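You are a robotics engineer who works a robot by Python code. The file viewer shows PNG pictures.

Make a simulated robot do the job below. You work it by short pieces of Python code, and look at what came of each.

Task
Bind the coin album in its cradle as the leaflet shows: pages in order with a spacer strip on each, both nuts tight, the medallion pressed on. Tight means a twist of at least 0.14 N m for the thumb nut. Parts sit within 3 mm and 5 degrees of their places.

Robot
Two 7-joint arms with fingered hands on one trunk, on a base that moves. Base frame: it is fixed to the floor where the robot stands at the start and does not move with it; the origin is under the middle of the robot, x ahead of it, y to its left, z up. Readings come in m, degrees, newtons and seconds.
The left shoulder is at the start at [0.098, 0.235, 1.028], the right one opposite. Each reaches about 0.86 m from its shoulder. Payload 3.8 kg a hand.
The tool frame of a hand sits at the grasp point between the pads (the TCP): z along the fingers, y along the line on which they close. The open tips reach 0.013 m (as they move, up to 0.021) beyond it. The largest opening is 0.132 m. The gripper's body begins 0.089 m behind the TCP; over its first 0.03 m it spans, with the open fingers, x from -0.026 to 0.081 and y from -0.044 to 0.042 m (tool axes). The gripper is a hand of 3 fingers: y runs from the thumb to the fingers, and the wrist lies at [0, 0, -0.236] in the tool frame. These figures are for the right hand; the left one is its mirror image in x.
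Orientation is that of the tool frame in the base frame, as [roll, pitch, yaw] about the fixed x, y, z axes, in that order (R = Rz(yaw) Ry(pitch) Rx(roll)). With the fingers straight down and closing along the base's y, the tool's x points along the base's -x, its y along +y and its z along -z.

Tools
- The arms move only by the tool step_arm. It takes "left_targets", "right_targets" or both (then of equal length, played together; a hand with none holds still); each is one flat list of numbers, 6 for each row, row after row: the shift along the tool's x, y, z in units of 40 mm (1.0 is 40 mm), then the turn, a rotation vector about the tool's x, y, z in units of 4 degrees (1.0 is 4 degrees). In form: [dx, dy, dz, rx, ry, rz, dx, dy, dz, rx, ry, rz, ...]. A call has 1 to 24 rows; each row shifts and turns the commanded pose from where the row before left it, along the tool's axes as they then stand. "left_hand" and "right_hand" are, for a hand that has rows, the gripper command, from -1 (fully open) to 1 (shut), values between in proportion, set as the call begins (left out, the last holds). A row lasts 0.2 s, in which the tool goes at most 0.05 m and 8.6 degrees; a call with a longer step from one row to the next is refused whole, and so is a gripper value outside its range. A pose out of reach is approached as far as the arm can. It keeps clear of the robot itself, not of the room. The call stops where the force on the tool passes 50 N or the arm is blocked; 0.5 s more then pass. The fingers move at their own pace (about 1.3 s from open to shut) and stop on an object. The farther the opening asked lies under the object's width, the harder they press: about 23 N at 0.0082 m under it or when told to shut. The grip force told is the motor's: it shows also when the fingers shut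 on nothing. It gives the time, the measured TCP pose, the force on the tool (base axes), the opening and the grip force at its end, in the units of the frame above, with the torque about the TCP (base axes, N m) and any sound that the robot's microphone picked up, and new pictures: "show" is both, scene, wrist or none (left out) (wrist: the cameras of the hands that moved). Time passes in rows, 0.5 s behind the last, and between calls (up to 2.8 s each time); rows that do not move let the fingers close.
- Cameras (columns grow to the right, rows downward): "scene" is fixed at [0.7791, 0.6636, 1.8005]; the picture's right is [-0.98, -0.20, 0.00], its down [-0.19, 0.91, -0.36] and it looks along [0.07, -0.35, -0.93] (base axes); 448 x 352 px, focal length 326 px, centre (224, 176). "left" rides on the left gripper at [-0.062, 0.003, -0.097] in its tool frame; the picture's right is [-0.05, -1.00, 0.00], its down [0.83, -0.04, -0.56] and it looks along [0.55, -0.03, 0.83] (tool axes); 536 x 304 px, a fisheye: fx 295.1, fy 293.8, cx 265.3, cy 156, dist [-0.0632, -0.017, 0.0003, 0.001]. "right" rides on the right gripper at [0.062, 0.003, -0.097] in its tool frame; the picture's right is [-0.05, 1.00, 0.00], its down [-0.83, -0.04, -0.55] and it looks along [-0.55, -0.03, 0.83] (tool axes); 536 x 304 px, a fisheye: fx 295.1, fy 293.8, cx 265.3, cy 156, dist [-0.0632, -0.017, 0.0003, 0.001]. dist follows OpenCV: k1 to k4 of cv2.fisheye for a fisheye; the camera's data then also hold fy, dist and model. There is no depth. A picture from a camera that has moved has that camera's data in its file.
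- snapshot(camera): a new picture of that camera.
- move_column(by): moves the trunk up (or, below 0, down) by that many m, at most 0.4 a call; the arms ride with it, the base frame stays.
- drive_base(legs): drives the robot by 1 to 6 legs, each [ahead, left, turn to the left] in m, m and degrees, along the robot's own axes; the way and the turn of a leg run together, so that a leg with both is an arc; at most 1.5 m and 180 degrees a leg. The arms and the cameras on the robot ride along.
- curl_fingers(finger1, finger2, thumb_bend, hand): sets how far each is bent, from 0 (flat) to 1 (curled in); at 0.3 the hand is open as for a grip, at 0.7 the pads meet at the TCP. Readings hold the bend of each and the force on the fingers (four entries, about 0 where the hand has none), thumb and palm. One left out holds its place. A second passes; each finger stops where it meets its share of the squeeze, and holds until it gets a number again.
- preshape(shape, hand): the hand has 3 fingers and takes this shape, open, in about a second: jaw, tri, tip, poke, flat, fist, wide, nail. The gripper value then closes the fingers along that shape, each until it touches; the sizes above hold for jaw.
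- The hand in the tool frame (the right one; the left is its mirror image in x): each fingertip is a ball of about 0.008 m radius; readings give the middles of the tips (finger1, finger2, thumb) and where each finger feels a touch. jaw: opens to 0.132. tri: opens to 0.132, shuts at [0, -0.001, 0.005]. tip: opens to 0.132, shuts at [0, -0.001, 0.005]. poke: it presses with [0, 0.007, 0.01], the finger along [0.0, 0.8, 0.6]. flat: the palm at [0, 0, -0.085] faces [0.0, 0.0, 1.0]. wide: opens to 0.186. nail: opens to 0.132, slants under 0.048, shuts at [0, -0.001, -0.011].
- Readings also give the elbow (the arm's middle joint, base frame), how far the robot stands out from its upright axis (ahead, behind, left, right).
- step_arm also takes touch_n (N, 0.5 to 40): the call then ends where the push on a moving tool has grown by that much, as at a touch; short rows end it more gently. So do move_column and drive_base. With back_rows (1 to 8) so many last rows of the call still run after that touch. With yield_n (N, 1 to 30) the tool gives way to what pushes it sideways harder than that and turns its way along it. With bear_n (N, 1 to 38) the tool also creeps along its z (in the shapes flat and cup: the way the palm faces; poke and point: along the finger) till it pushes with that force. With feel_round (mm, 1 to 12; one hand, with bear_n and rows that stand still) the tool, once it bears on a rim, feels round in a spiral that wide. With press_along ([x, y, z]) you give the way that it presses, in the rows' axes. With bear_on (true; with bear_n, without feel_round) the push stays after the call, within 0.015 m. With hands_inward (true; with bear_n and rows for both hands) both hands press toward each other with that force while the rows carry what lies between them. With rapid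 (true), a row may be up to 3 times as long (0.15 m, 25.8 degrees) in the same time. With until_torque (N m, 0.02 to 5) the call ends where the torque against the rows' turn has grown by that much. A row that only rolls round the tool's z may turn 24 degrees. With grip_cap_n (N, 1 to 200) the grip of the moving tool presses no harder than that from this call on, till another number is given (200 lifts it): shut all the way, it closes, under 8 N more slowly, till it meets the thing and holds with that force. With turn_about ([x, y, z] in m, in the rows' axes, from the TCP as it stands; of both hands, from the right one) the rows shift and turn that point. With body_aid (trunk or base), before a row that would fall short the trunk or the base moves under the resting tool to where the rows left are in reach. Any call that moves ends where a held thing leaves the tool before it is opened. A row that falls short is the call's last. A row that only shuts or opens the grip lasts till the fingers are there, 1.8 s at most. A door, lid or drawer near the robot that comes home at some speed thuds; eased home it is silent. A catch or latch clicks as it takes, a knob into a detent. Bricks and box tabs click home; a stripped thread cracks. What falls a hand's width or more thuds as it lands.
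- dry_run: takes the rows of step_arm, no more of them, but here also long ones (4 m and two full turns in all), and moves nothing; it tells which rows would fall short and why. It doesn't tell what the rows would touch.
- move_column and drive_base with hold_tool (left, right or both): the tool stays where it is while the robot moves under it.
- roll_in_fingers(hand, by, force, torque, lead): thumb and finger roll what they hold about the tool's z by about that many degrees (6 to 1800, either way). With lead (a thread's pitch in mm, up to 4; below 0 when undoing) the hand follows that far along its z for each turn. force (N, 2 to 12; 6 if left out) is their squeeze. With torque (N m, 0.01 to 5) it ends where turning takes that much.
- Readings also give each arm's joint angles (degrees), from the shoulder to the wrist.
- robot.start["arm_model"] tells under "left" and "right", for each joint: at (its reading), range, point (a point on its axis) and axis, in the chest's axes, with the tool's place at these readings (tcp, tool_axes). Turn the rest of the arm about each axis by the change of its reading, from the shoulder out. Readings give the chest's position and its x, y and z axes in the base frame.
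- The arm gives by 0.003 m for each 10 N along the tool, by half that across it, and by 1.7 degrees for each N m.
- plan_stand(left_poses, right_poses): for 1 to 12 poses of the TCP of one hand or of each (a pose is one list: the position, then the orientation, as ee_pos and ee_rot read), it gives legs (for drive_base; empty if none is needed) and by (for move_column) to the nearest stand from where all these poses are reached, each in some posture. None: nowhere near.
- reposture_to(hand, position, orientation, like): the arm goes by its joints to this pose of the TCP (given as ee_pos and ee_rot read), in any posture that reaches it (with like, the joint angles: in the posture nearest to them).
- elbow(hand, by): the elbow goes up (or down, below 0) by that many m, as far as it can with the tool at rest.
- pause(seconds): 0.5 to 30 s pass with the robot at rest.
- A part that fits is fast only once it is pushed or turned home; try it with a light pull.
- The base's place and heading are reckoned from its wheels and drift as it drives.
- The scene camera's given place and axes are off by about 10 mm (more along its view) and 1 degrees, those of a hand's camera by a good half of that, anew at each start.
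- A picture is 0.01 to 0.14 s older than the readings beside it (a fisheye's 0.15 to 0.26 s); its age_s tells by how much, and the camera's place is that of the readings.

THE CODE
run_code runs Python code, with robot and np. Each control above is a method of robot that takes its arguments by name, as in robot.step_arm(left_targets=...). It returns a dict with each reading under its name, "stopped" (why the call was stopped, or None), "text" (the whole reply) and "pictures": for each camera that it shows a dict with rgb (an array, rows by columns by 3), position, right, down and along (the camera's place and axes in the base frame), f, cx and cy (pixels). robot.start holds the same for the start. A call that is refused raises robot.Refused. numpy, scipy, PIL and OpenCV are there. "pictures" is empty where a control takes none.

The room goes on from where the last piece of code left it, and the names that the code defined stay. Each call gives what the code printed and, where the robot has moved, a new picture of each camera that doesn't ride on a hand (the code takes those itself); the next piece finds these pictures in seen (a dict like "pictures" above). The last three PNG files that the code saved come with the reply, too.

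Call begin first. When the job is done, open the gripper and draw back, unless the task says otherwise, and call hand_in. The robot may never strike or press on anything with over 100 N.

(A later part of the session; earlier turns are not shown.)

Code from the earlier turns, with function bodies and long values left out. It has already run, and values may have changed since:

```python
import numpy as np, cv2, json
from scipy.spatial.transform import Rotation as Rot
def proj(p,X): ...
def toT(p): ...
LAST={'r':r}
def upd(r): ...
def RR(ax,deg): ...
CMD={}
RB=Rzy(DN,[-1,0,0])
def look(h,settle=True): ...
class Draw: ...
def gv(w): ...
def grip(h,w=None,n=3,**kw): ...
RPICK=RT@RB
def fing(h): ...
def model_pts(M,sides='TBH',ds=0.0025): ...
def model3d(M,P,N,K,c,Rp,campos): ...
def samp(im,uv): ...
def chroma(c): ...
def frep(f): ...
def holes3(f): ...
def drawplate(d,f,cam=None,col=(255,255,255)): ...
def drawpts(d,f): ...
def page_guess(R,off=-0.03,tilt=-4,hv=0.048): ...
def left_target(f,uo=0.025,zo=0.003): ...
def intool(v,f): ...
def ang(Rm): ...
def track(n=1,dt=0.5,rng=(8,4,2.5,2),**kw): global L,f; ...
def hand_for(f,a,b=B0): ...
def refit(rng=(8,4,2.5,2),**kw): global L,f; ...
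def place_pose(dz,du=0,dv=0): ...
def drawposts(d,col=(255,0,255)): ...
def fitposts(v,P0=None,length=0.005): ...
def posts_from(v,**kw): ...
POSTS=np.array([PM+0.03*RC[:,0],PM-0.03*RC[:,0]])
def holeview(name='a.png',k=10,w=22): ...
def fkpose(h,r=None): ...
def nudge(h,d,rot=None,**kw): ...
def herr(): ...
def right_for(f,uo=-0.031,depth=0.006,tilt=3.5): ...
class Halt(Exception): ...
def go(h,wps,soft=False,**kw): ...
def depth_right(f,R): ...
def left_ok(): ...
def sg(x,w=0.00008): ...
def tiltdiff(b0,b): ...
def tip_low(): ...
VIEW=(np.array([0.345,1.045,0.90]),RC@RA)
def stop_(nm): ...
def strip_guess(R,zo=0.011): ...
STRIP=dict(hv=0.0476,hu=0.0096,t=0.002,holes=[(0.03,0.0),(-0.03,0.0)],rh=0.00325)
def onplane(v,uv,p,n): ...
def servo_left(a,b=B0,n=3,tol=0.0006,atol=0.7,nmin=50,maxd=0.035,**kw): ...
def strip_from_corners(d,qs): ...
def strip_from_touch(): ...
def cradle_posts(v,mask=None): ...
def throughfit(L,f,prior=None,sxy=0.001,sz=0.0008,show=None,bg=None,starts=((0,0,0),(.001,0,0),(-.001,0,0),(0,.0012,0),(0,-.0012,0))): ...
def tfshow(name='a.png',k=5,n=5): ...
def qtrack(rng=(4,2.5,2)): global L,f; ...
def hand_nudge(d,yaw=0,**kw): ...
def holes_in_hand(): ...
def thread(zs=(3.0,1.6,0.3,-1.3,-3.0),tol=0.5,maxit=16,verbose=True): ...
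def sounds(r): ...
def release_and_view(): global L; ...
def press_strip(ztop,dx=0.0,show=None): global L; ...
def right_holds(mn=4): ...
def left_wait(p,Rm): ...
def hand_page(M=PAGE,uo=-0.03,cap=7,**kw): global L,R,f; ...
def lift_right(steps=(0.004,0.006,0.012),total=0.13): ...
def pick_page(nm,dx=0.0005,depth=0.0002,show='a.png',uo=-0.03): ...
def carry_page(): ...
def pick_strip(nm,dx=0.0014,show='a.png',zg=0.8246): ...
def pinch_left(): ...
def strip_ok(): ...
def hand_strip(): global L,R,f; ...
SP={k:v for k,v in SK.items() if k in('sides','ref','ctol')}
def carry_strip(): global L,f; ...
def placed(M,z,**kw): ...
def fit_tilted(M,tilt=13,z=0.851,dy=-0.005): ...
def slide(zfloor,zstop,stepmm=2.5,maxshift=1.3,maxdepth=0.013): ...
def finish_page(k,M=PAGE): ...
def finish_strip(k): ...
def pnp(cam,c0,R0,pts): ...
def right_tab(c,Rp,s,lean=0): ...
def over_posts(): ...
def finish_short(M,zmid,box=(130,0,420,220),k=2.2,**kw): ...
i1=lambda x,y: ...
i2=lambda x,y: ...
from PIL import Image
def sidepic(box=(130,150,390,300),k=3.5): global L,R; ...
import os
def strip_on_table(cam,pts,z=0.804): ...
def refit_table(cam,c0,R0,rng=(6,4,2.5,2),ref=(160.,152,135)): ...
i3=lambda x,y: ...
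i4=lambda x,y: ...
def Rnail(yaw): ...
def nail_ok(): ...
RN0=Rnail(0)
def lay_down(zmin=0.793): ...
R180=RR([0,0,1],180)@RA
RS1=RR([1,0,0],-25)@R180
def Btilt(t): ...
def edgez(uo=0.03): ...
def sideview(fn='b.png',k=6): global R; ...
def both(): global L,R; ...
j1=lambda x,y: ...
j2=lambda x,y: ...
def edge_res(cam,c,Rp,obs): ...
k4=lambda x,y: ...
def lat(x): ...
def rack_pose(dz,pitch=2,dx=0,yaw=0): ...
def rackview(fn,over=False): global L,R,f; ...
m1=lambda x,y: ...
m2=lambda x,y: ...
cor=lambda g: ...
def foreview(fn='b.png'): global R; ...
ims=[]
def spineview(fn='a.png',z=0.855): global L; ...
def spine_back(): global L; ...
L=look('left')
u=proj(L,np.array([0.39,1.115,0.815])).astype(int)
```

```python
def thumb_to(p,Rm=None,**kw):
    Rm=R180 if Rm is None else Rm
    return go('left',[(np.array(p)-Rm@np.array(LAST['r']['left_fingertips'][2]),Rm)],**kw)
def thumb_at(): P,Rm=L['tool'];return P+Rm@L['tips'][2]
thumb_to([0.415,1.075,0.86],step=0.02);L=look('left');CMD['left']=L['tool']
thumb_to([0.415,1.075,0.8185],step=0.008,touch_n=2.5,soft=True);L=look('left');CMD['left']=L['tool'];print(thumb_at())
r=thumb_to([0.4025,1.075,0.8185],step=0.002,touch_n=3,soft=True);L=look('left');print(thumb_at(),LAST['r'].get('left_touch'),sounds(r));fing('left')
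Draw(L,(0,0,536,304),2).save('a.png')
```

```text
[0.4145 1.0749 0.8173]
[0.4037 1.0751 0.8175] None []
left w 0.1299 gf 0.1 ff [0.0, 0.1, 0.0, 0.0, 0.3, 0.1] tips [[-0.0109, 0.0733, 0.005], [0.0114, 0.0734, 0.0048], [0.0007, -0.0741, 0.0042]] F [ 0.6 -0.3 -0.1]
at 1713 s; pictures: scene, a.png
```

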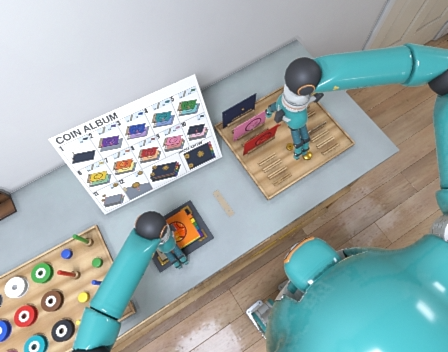

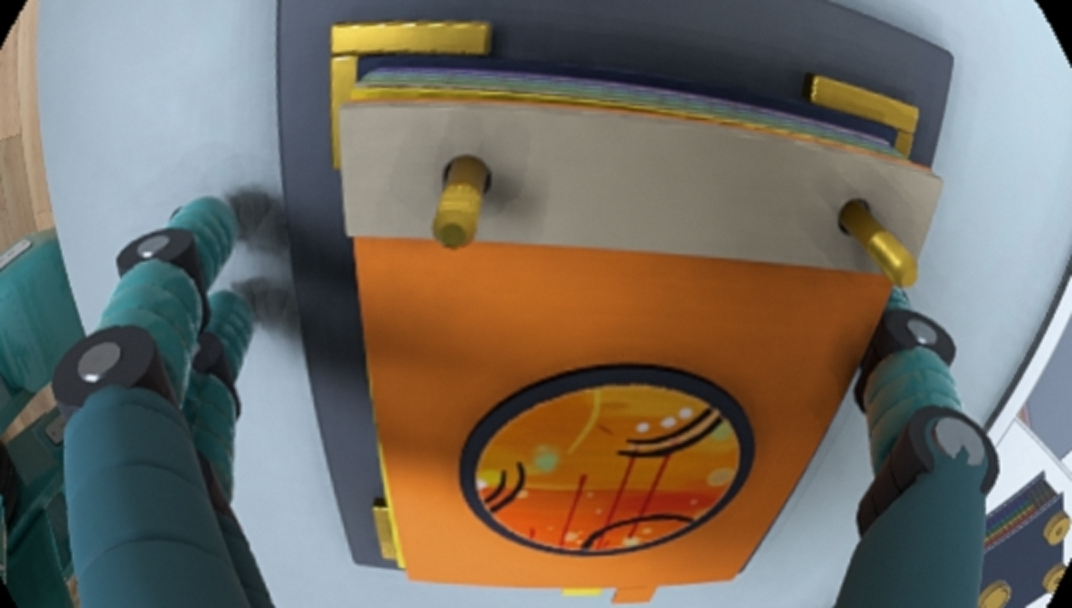

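```python
r=nudge('left',[-0.003,0,0],step=0.0015,touch_n=3,soft=True);L=look('left');print(thumb_at(),LAST['r'].get('left_touch'),sounds(r));fing('left')
Draw(L,(140,0,500,160),3).save('a.png')
```

```text
[0.4021 1.0746 0.8186] [None, None, [0.0003, -0.0699, 0.0071]] []
left w 0.1302 gf 0.1 ff [0.0, 0.0, 0.0, 0.1, 1.9, 0.0] tips [[-0.0109, 0.0733, 0.005], [0.0114, 0.0734, 0.0048], [0.0001, -0.0749, 0.0041]] F [1.6 0.2 0.1]
at 1715 s; pictures: scene, a.png
```

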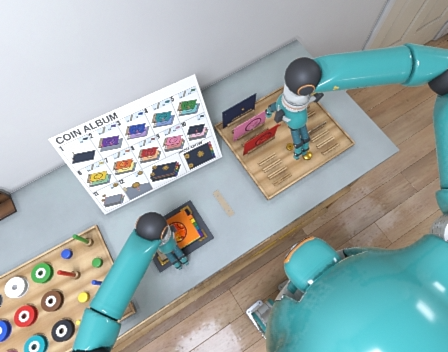

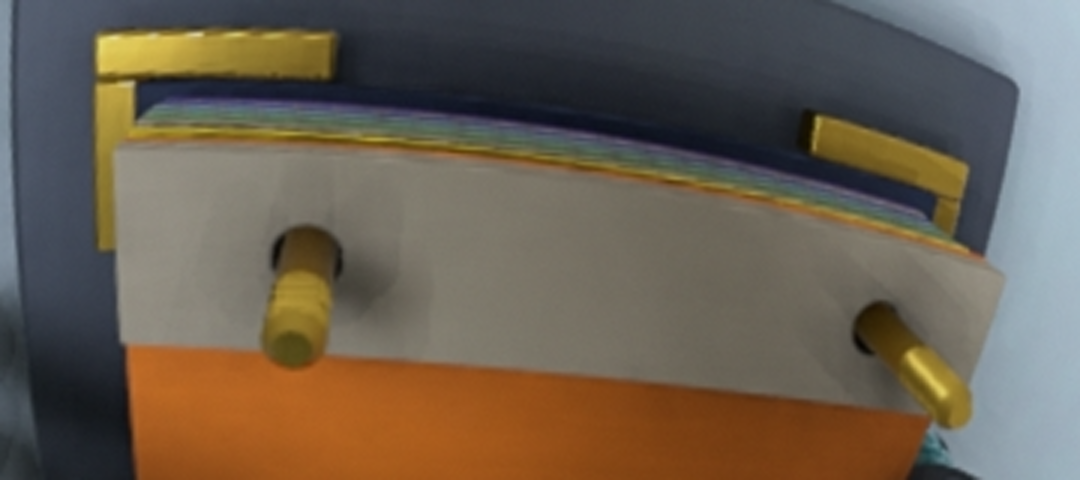

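```python
CMD['left']=L['tool'];nudge('left',[0.012,0,0],step=0.004)
thumb_to([0.415,1.075,0.865],step=0.015);thumb_to([0.40,1.138,0.865],step=0.02);thumb_to([0.358,1.136,0.85],step=0.02);L=look('left');CMD['left']=L['tool'];print(thumb_at())
thumb_to([0.358,1.136,0.8185],step=0.008,touch_n=2.5,soft=True);L=look('left');CMD['left']=L['tool'];print(thumb_at());Draw(L,(0,0,536,304),2).save('a.png')
r=thumb_to([0.358,1.1235,0.8185],step=0.002,touch_n=3,soft=True);L=look('left');print(thumb_at(),LAST['r'].get('left_touch'),sounds(r));fing('left')
Draw(L,(0,0,536,304),2).save('b.png')
```

```text
[0.3578 1.1362 0.8493]
[0.3573 1.1364 0.8183]
[0.3584 1.1244 0.8195] None []
left w 0.1298 gf 0.1 ff [0.1, 0.0, 0.0, 0.1, 0.0, 0.0] tips [[-0.0109, 0.0733, 0.005], [0.0114, 0.0734, 0.0048], [0.0001, -0.0746, 0.0031]] F [-0.3  1.7  0.6]
at 1724 s; pictures: scene, a.png, b.png
```

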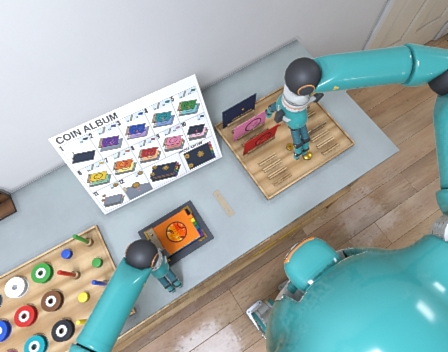

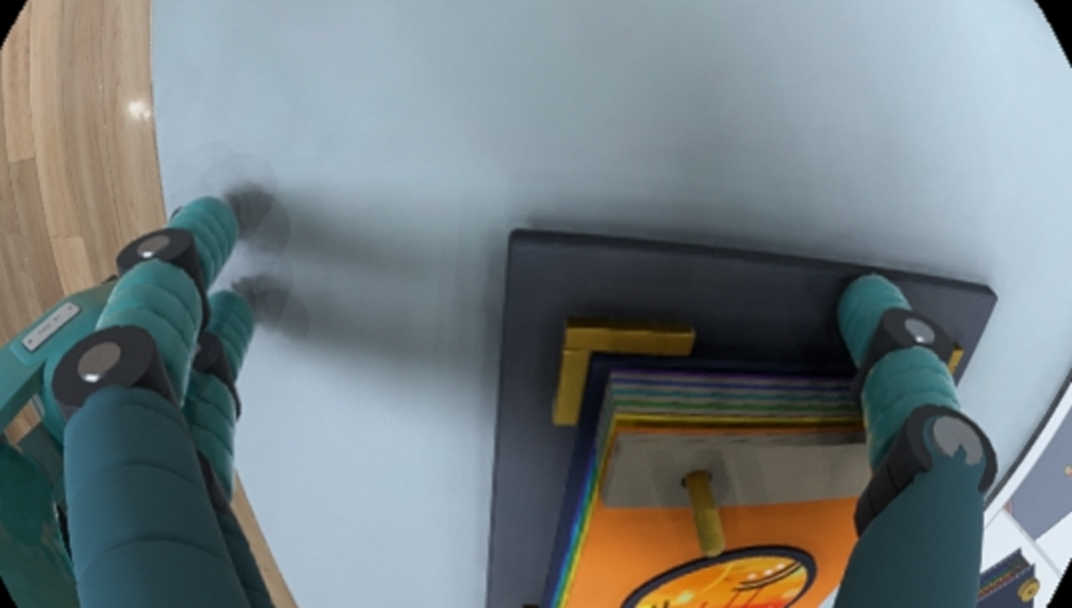

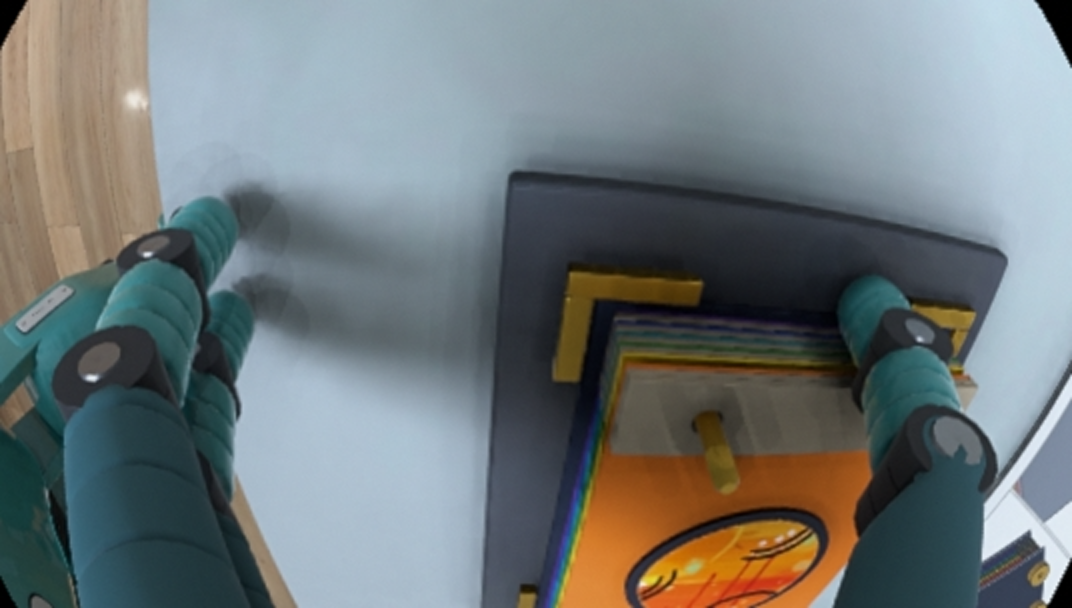

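```python
CMD['left']=L['tool'];nudge('left',[0,0.012,0],step=0.004);nudge('left',[0,0,0.07],step=0.02)
go('left',[([0.346,1.11,0.885],RS1),([0.346,1.105,0.855],RS1)],step=0.03);L=look('left');d=Draw(L,(70,0,470,200),2.7)
for p in POSTS: d.line([p,p-[0,0,0.018]],(0,255,255))
d.save('a.png');VS4=L
spine_back();d=Draw(L,(130,0,420,220),3.5)
for p in POSTS: d.line([p,p-[0,0,0.018]],(0,255,255))
d.save('b.png');print(posts_from(L)[:3],POSTS);g=placed(STRIP,0.8335,**SP)
```

```text
(array([[0.3757, 1.1055, 0.8525],
       [0.3157, 1.1069, 0.8525]]), array([[0.3757, 1.1053, 0.8527],
       [0.3157, 1.1067, 0.8527]]), [np.float64(0.2), np.float64(0.2)]) [[0.3766 1.1057 0.8525]
 [0.3166 1.1071 0.8525]]
placed: holes [[-0.4, 0.1], [-0.4, -0.6]] z [0.8324 0.8332] z if on posts [0.8325 0.8323] rot [-1.1  0.7  0.7] inl 83 / 84
at 1736 s; pictures: scene, a.png, b.png
```

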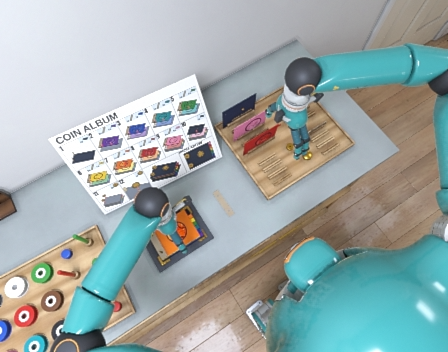

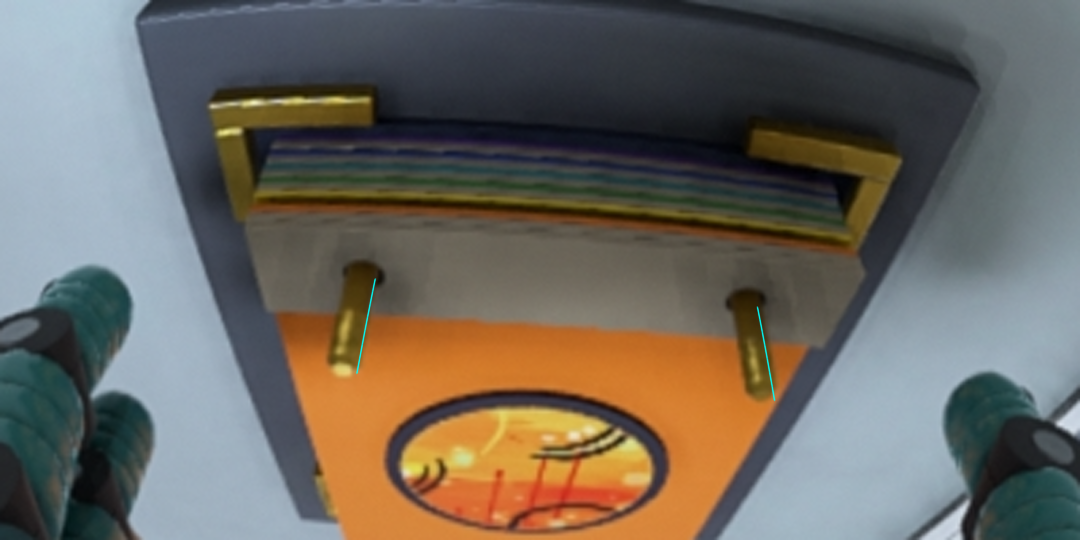

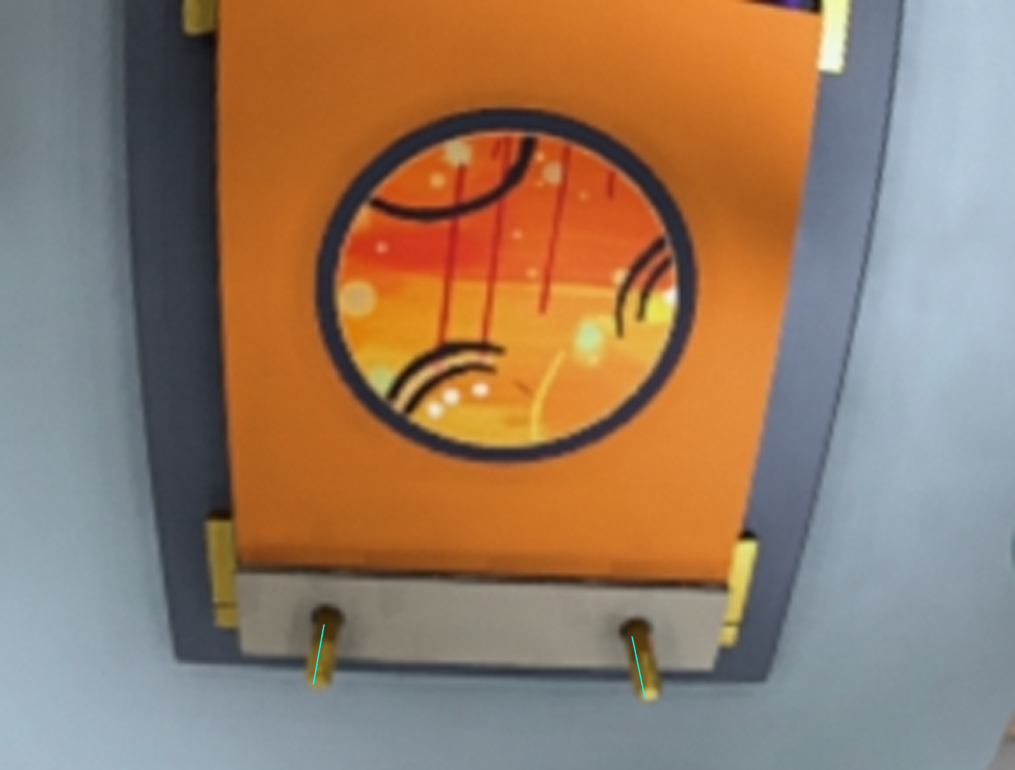

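```python
POSTS=POSTS+[-0.0004,-0.0001,0];PM=POSTS.mean(0);f=g
go('left',[([0.345,1.07,0.925],RN0)]);upd(robot.preshape(shape='nail',hand='left'));grip('left',0.026,n=5)
BN=np.diag([-1.,1,-1]);SN={'sides':'TBHE','ref':np.array([135.,127,108]),'ctol':0.06,'sp':0.002,'sr':(0.3,0.3,2),'holes_from':9}
go('left',[([PM[0],PM[1]+0.002,0.885],Rnail(-0.7)),([PM[0],PM[1]+0.002,0.852],Rnail(-0.7))],step=0.015);refit(**SN);frep(f);a,b=intool(L,f);print((a*1000).round(1),np.degrees(Rot.from_matrix(BN.T@b).as_rotvec()).round(1),f['c'])
d=Draw(L,(100,0,440,304),3);drawplate(d,f);drawpts(d,f);d.save('a.png')
```

```text
fit d(mm) [1.2 1.  5.6] deg [-0.  -0.1 -0.8] extra [] inl 73 / 79 [0, 0] rms 0.27 sd [0.1 0.  0.2] [0.3 0.3 0.1]
[-1.4 -1.1 13.9] [-1.1  0.3 -0.5] [0.3475 1.1072 0.8384]
at 1746 s; pictures: scene, a.png
```

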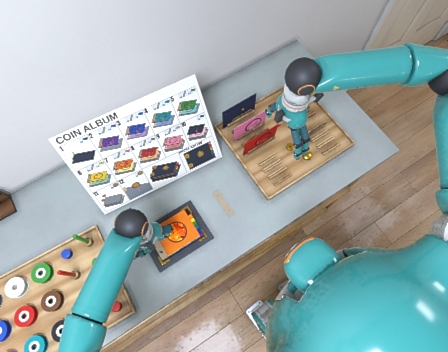

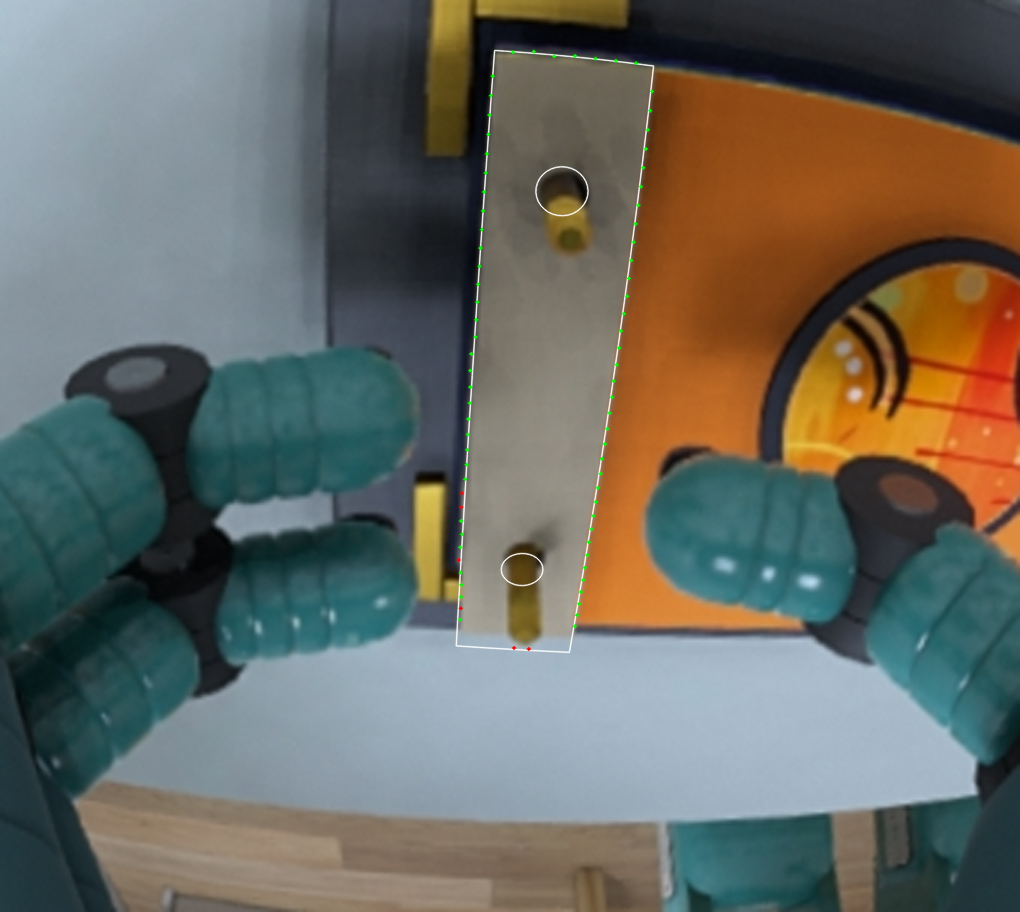

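```python
STRIPN=dict(STRIP,hu=0.0099);SN['sp']=np.array([0.002,0.002,0.0003]);STRIPN['kw']={**SN}
f=dict(f,M=STRIPN,c=np.array([PM[0],PM[1]+0.0005,0.8325]));refit(**SN);frep(f);a,b=intool(L,f);print((a*1000).round(1),f['c'])
servo_left(np.array([0,-0.0015,0.002]),BN,n=2,nmin=50,**SN)
CMD['left']=L['tool'];z1=L['tool'][0][2]
r=nudge('left',[0,0,0.8255-z1],step=0.001,touch_n=1.0,soft=True);L=look('left');print(L['tool'][0],LAST['r'].get('left_touch'));fing('left')
refit(**SN);a,b=intool(L,f);print((a*1000).round(1),np.degrees(Rot.from_matrix(BN.T@b).as_rotvec()).round(1))
d=Draw(L,(100,0,440,304),3);drawplate(d,f);d.save('a.png')
```

```text
fit d(mm) [ 0.8 -0.1  1.2] deg [-0.1 -0.4  0.1] extra [] inl 80 / 86 [0, 0] rms 0.28 sd [0.1 0.  0.2] [0.3 0.2 0. ]
[-0.9 -1.7 18.7] [0.347  1.1067 0.8337]
servo: in hand [-0.2 -1.4  2. ] [-0.4 -0.7  0. ] inl 75 [0, 0] rms 0.28
[0.3466 1.1077 0.8247] [None, None, [0.0001, -0.022, -0.0038]]
left w 0.0267 gf 0.1 ff [0.0, 0.0, 0.1, 0.1, 0.6, 0.0] tips [[-0.0118, 0.0212, -0.0109], [0.0115, 0.0213, -0.0113], [-0.0003, -0.0227, -0.0119]] F [-0.5 -0.2  0.5]
[-0.1 -0.9 -8.1] [-0.2 -1.1  0.2]
at 1753 s; pictures: scene, a.png
```

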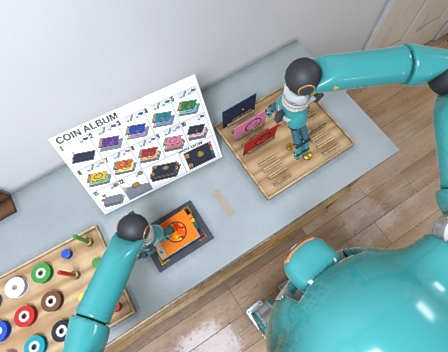

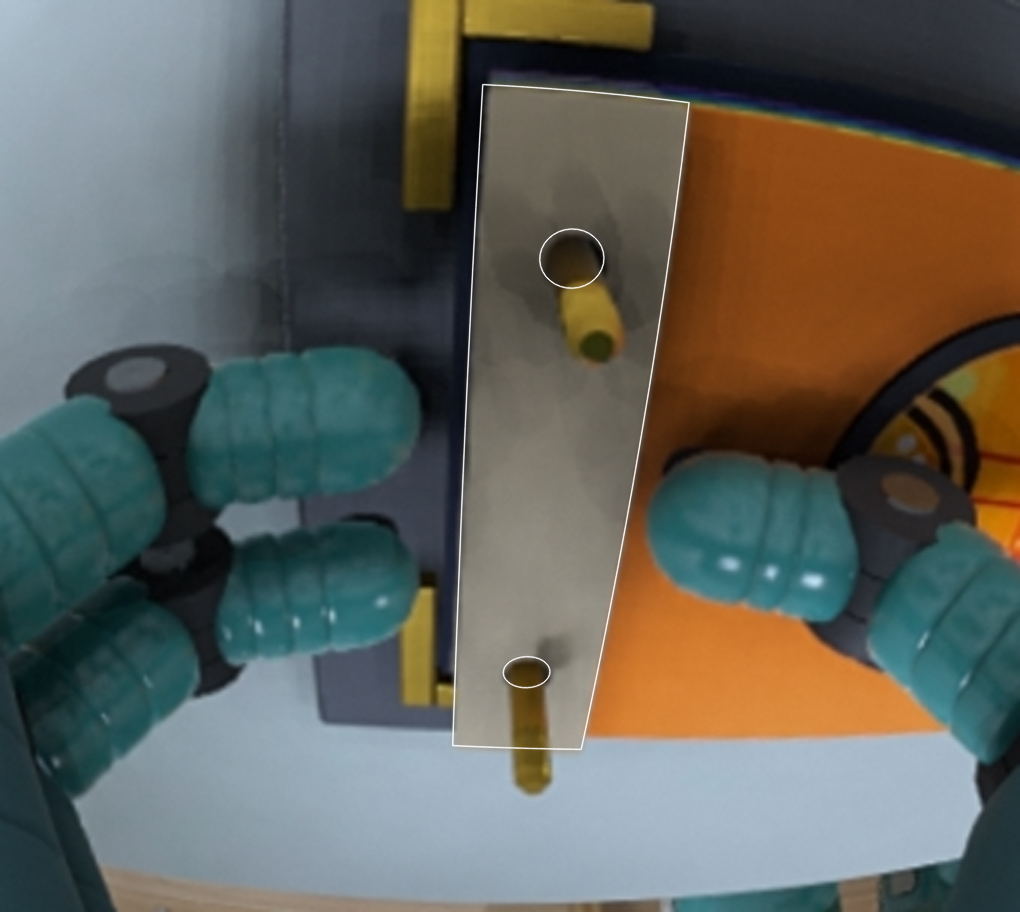

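```python
CMD['left']=L['tool']
for i in range(3):
    dz=0.8288-L['tool'][0][2]
    if abs(dz)<0.0003: break
    nudge('left',[0,0.0005*(i==0),min(dz,0.003)],step=0.001);L=look('left');print(L['tool'][0],LAST['r']['left_finger forces'])
r=grip('left',None,n=7,grip_cap_n=4);L=look('left');print(L['tool'][0],LAST['r'].get('left_touch'));fing('left')
d=Draw(L,(100,0,440,304),3);drawplate(d,f);d.save('a.png')
```

```text
[0.3468 1.1075 0.8283] [0.1, 0.1, 0.0, 0.0, 0.1, 0.0]
[0.3468 1.1075 0.8282] [0.0, 0.1, 0.0, 0.0, 0.0, 0.1]
[0.3461 1.1087 0.8289] [0.0, 0.0, 0.0, 0.0, 0.1, 0.1]
[0.3462 1.1087 0.829 ] None
left w 0.0 gf 3.6 ff [0.1, 0.0, 0.1, 0.0, 0.0, 0.0] tips [[-0.0116, 0.0034, -0.0115], [0.0121, 0.003, -0.011], [-0.0008, -0.0071, -0.0131]] F [ 0.8  0.2 -0.1]
at 1760 s; pictures: scene, a.png
```

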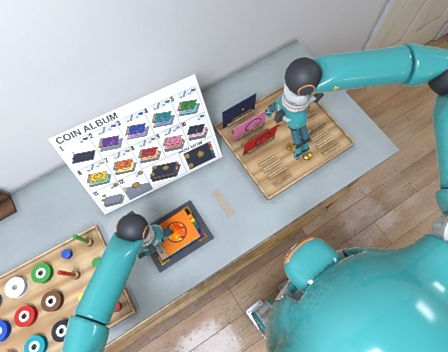

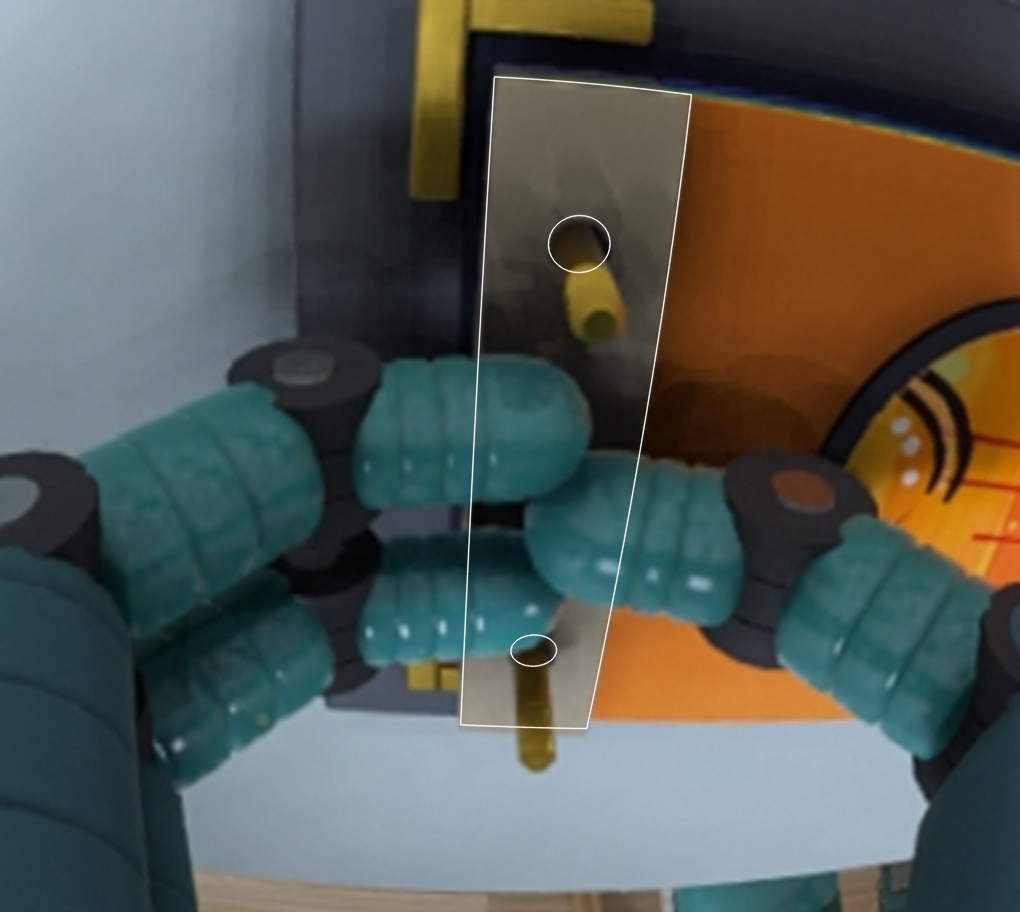

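```python
grip('left',0.008,n=4);L=look('left');CMD['left']=L['tool'];print(L['tips'],L['tool'][0])
for i in range(6):
    nudge('left',[0,0,-0.0006],step=0.001);L=look('left');ff=LAST['r']['left_finger forces'];print(L['tool'][0],ff,LAST['r'].get('left_touch'))
    if max(ff[0],ff[1],ff[4])>=0.3: break
```

```text
[[-0.0114  0.0118 -0.0101]
 [ 0.0117  0.0123 -0.0114]
 [-0.0006 -0.0131 -0.0113]] [0.3461 1.1087 0.829 ]
[0.3462 1.1086 0.8286] [0.4, 0.0, 0.0, 0.0, 1.5, 0.0] [[-0.008, 0.0067, -0.003], None, [0.0006, -0.0116, -0.0038]]
at 1763 s; pictures: scene
```

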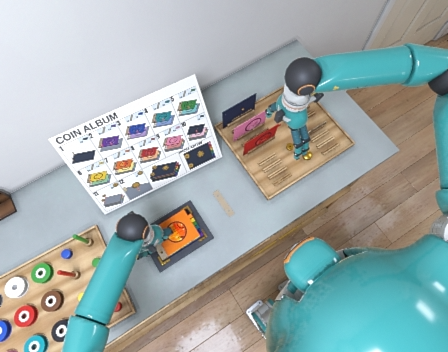

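```python
def set_z(zt,tol=0.00025,n=5,dxy=(0,0)):
    global L
    for i in range(n):
        dz=zt-L['tool'][0][2]
        if abs(dz)<tol: break
        nudge('left',[dxy[0]*(i==0),dxy[1]*(i==0),dz*(1 if abs(dz)>0.001 else 0.8)],step=0.0015);L=look('left')
    print('z',L['tool'][0],LAST['r']['left_finger forces'])
nudge('left',[0,0,0.0015]);grip('left',0.024,n=5);L=look('left');CMD['left']=L['tool'];set_z(0.8270)
r=grip('left',None,n=7,grip_cap_n=4);L=look('left');print(L['tool'][0],LAST['r'].get('left_touch'));fing('left')
d=Draw(L,(100,0,440,304),3);drawplate(d,f);d.save('a.png')
```

```text
z [0.3461 1.108  0.8268] [0.1, 0.1, 0.1, 0.0, 0.2, 0.1]
[0.3461 1.1085 0.827 ] [None, [0.0112, 0.0079, -0.0023], [0.0007, -0.0121, -0.0038]]
left w 0.0118 gf 3.7 ff [0.1, 1.6, 0.1, 0.0, 2.2, 0.0] tips [[-0.0117, 0.0116, -0.0111], [0.0116, 0.0136, -0.0108], [0.0004, -0.0176, -0.012]] F [-0.7  1.   0.3]
at 1771 s; pictures: scene, a.png
```

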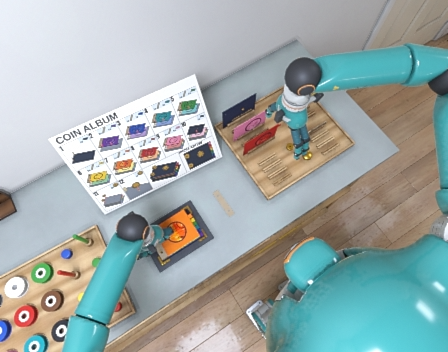

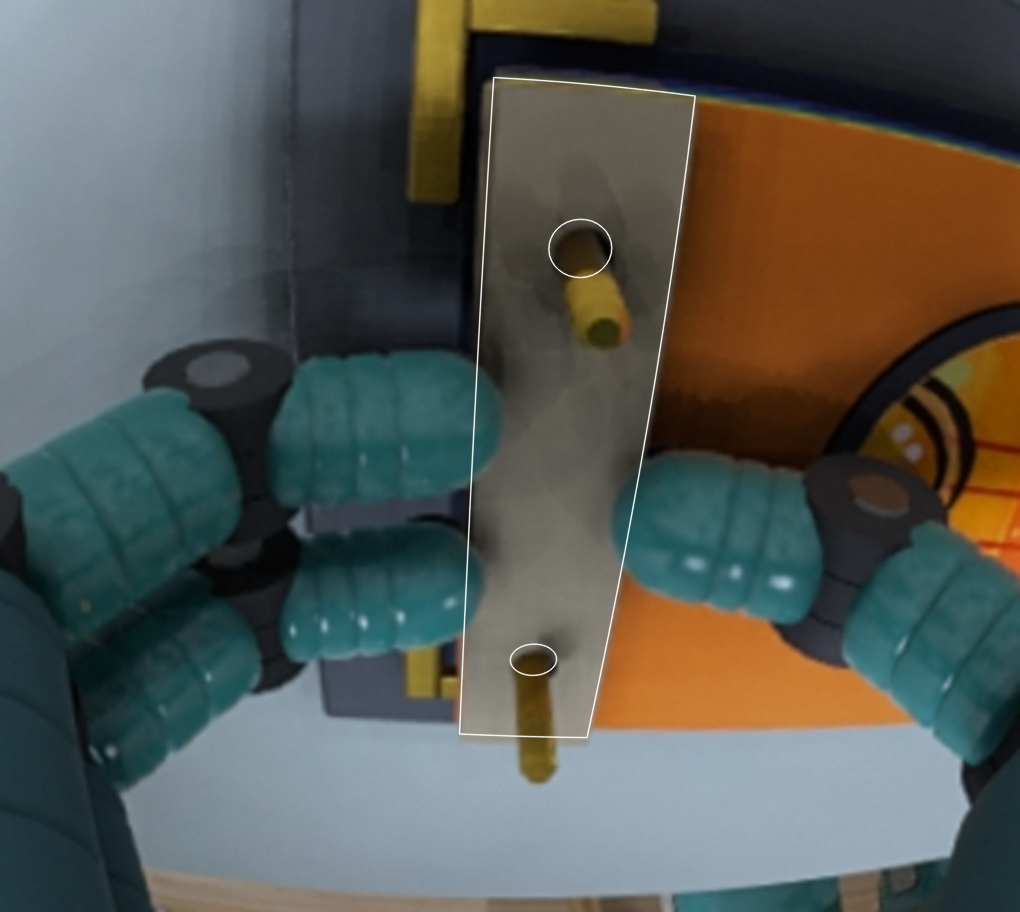

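```python
L=look('left');print(LAST['r'].get('left_touch'));fing('left');print(L['tool'][1].round(4))
grip('left',0.024,n=5);L=look('left');CMD['left']=L['tool'];print(L['tips'])
Rt=RR([1,0,0],-0.7)@Rnail(-0.7)
go('left',[([0.3461,1.1083,0.8266],Rt)],check=False,step=0.002);L=look('left');set_z(0.8266);print(L['tool'][1].round(4))
r=grip('left',None,n=8,grip_cap_n=4.5);L=look('left');print(L['tool'][0],LAST['r'].get('left_touch'));fing('left')
d=Draw(L,(100,0,440,304),3);drawplate(d,f);d.save('a.png')
```

```text
[None, [0.0121, 0.0061, -0.0026], None]
left w 0.0098 gf 3.7 ff [0.0, 1.2, 0.0, 0.0, 0.0, 0.0] tips [[-0.0116, 0.0113, -0.0104], [0.0124, 0.0118, -0.0108], [-0.0004, -0.0148, -0.0132]] F [ 0.3  1.9 -0.3]
[[-0.9998  0.0212  0.003 ]
 [ 0.0211  0.9996 -0.0185]
 [-0.0034 -0.0184 -0.9998]]
[[-0.0118  0.0204 -0.0112]
 [ 0.0118  0.0202 -0.0111]
 [ 0.0008 -0.0214 -0.0109]]
z [0.3457 1.109  0.8268] [0.0, 0.1, 0.0, 0.0, 0.1, 0.1]
[[-0.9999  0.0123 -0.0038]
 [ 0.0124  0.9998 -0.0153]
 [ 0.0036 -0.0153 -0.9999]]
[0.3458 1.1089 0.8269] None
left w 0.0 gf 5.3 ff [0.1, 0.0, 0.0, 0.1, 0.0, 0.0] tips [[-0.0121, 0.0043, -0.0125], [0.0124, 0.0047, -0.012], [-0.0002, -0.0093, -0.0138]] F [ 0.6 -0.6 -0.4]
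at 1778 s; pictures: scene, a.png
```

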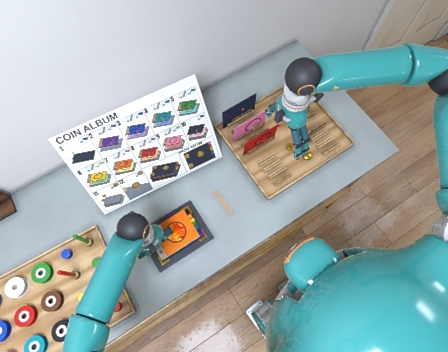

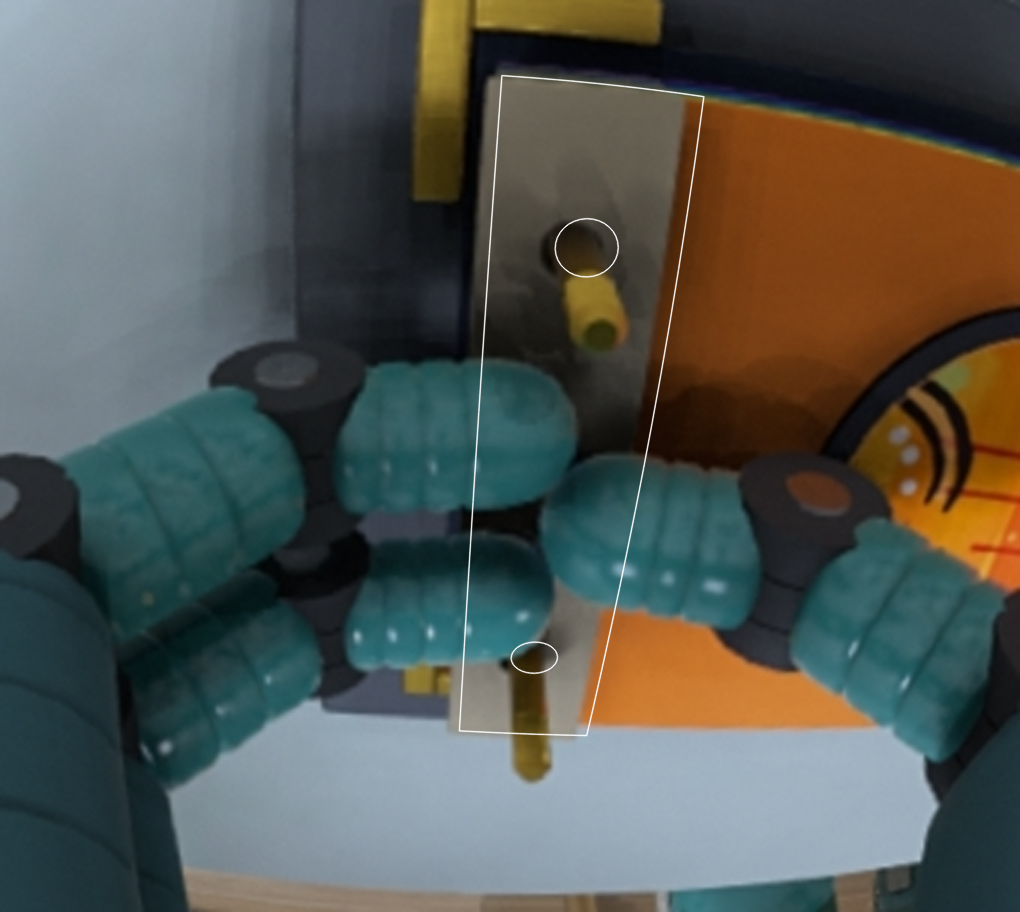

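```python
nudge('left',[0,0,0.001]);grip('left',0.024,n=6);L=look('left');CMD['left']=L['tool'];print(L['tips'])
go('left',[([0.3459,1.1088,0.8258],Rnail(-0.9))],check=False,step=0.002);L=look('left');set_z(0.8258);print(L['tool'][1].round(4))
r=grip('left',None,n=7,grip_cap_n=4);L=look('left');print(L['tool'][0],LAST['r'].get('left_touch'));fing('left')
d=Draw(L,(100,0,440,304),3);drawplate(d,f);d.save('a.png')
```

```text
[[-0.0119  0.0197 -0.0092]
 [ 0.0127  0.0201 -0.0114]
 [-0.0002 -0.021  -0.0133]]
z [0.3465 1.1088 0.8256] [0.0, 0.0, 0.0, 0.1, 1.8, 0.0]
[[-0.9999  0.0125  0.0064]
 [ 0.0125  0.9999 -0.0021]
 [-0.0064 -0.002  -1.    ]]
[0.3464 1.109  0.8256] [[-0.0073, 0.0018, -0.004], [0.0144, 0.0035, -0.0041], [0.0002, -0.0101, -0.0052]]
left w 0.0026 gf 3.6 ff [1.1, 0.8, 0.1, 0.1, 3.4, 0.0] tips [[-0.0114, 0.0054, -0.01], [0.0119, 0.0073, -0.011], [-0.0001, -0.0117, -0.0126]] F [ 0.9 -0.4  1.2]
at 1786 s; pictures: scene, a.png
```

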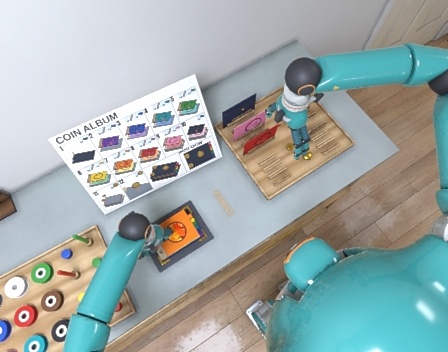

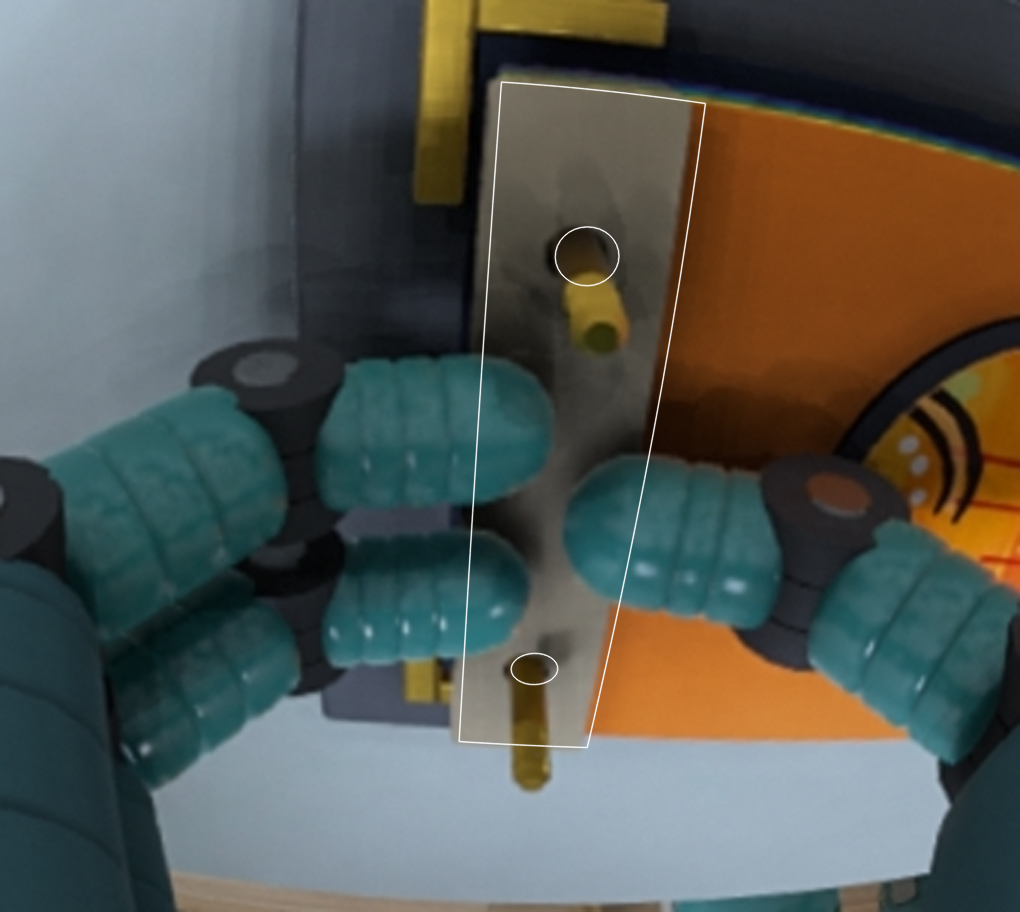

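```python
CMD['left']=L['tool'];A0=L;nudge('left',[0,0,0.0035],step=0.0015);L=look('left');print(L['tool'][0],LAST['r'].get('left_touch'));fing('left')
d=Draw(L,(100,0,440,304),3);drawplate(d,f);d.save('a.png')
```

```text
[0.3464 1.1085 0.8281] [[-0.0103, 0.0008, -0.0038], [0.0115, 0.0005, -0.0043], [0.0004, -0.0057, -0.0041]]
left w 0.0014 gf 3.9 ff [1.3, 1.0, 0.0, 0.1, 1.8, 0.1] tips [[-0.0114, 0.0054, -0.01], [0.0113, 0.006, -0.0118], [0.0003, -0.0109, -0.0132]] F [-0.3 -0.  -0.3]
at 1788 s; pictures: scene, a.png
```

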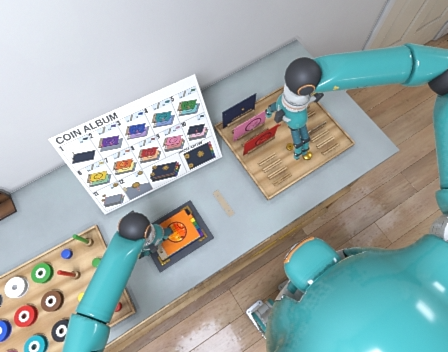

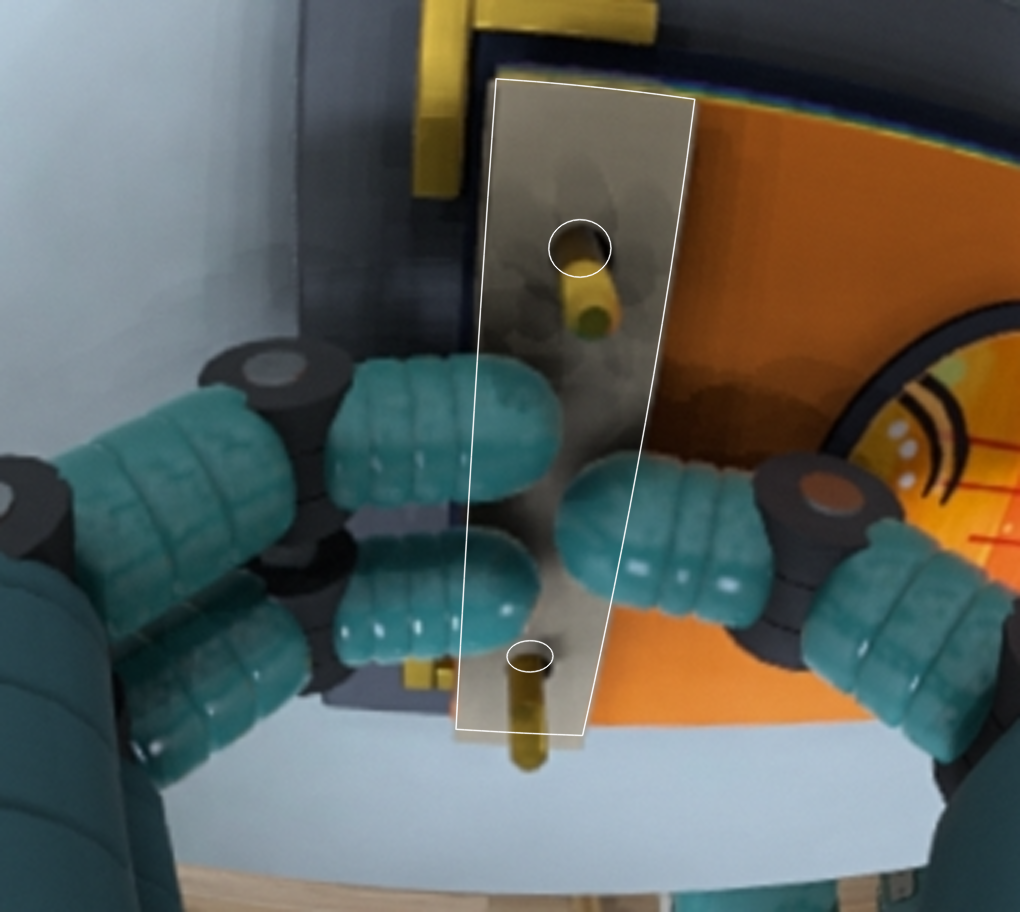

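```python
ims=[]
for i in range(3):
    r=nudge('left',[0,0,0.004],step=0.002);L=look('left');F=toT(LAST['r']['left_mean force']);print(L['tool'][0],LAST['r']['left_finger forces'],F.round(1))
    ims.append(cv2.resize(L['rgb'][0:290,200:380],None,fx=2.2,fy=2.2,interpolation=cv2.INTER_CUBIC))
    if F[2]<-1.5: break
Image.fromarray(np.hstack(ims)).save('a.png')
```

```text
[0.3464 1.1085 0.8324] [1.4, 0.9, 0.0, 0.1, 1.5, 0.0] [-0.2  0.7 -0.3]
[0.3467 1.1085 0.8367] [1.2, 1.5, 0.1, 0.0, 0.4, 0.0] [-1.   1.9 -0.9]
[0.3465 1.1093 0.8409] [2.3, 1.3, 0.0, 0.1, 1.3, 0.0] [-0.   2.8 -0. ]
at 1792 s; pictures: scene, a.png
```

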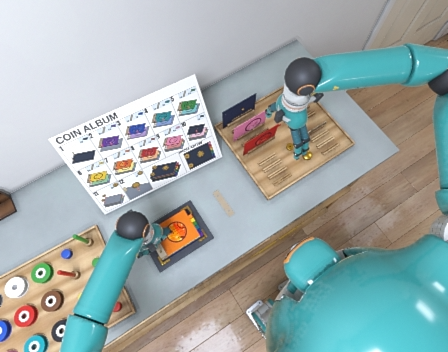

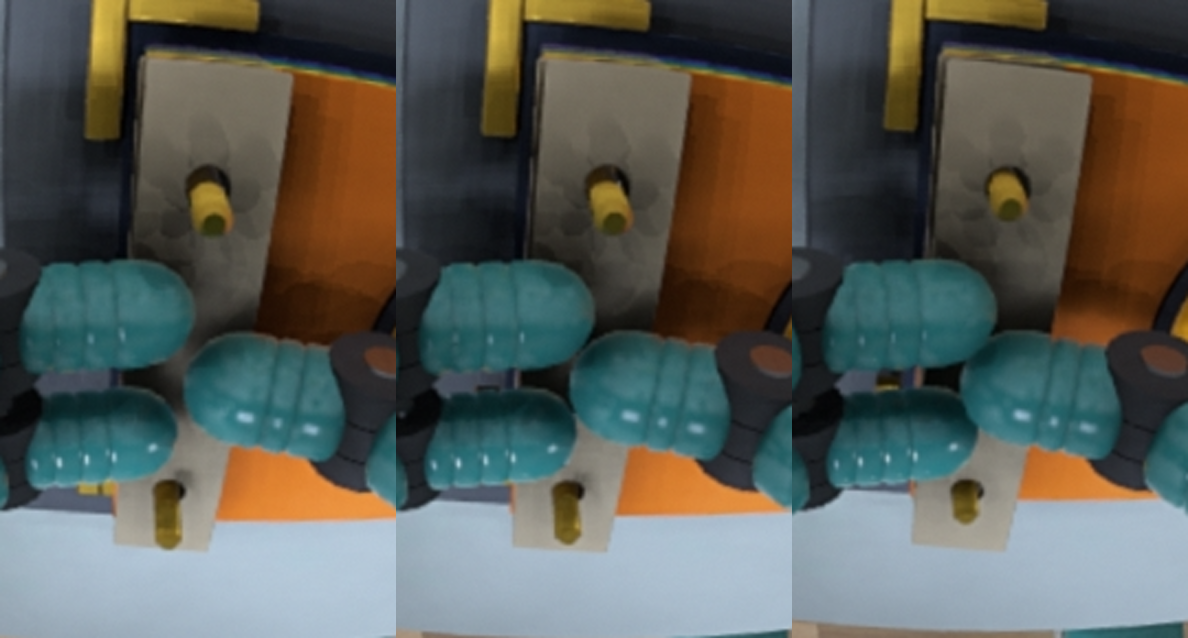

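```python
ims=[]
for i in range(3):
    F=toT(LAST['r']['left_mean force']);dy=float(np.clip(F[1]*0.0003,-0.0008,0.0008)) if abs(F[1])>1 else 0
    r=nudge('left',[0,dy,0.005],step=0.002);L=look('left');F=toT(LAST['r']['left_mean force']);print(L['tool'][0],LAST['r']['left_finger forces'],F.round(1),LAST['r']['left_width'])
    ims.append(cv2.resize(L['rgb'][0:290,200:380],None,fx=2.2,fy=2.2,interpolation=cv2.INTER_CUBIC))
    if F[2]<-1.5: break
Image.fromarray(np.hstack(ims)).save('a.png')
```

```text
[0.3461 1.1102 0.8466] [1.2, 1.0, 0.1, 0.0, 0.7, 0.0] [ 0.1  1.6 -0.6] 0.0
[0.3458 1.11   0.8511] [1.2, 0.6, 0.0, 0.0, 2.0, 0.1] [ 0.1 -0.1  0.1] 0.0
[0.3471 1.11   0.8561] [1.2, 0.6, 0.1, 0.0, 1.9, 0.1] [ 0.2 -0.  -0. ] 0.0
at 1796 s; pictures: scene, a.png
```

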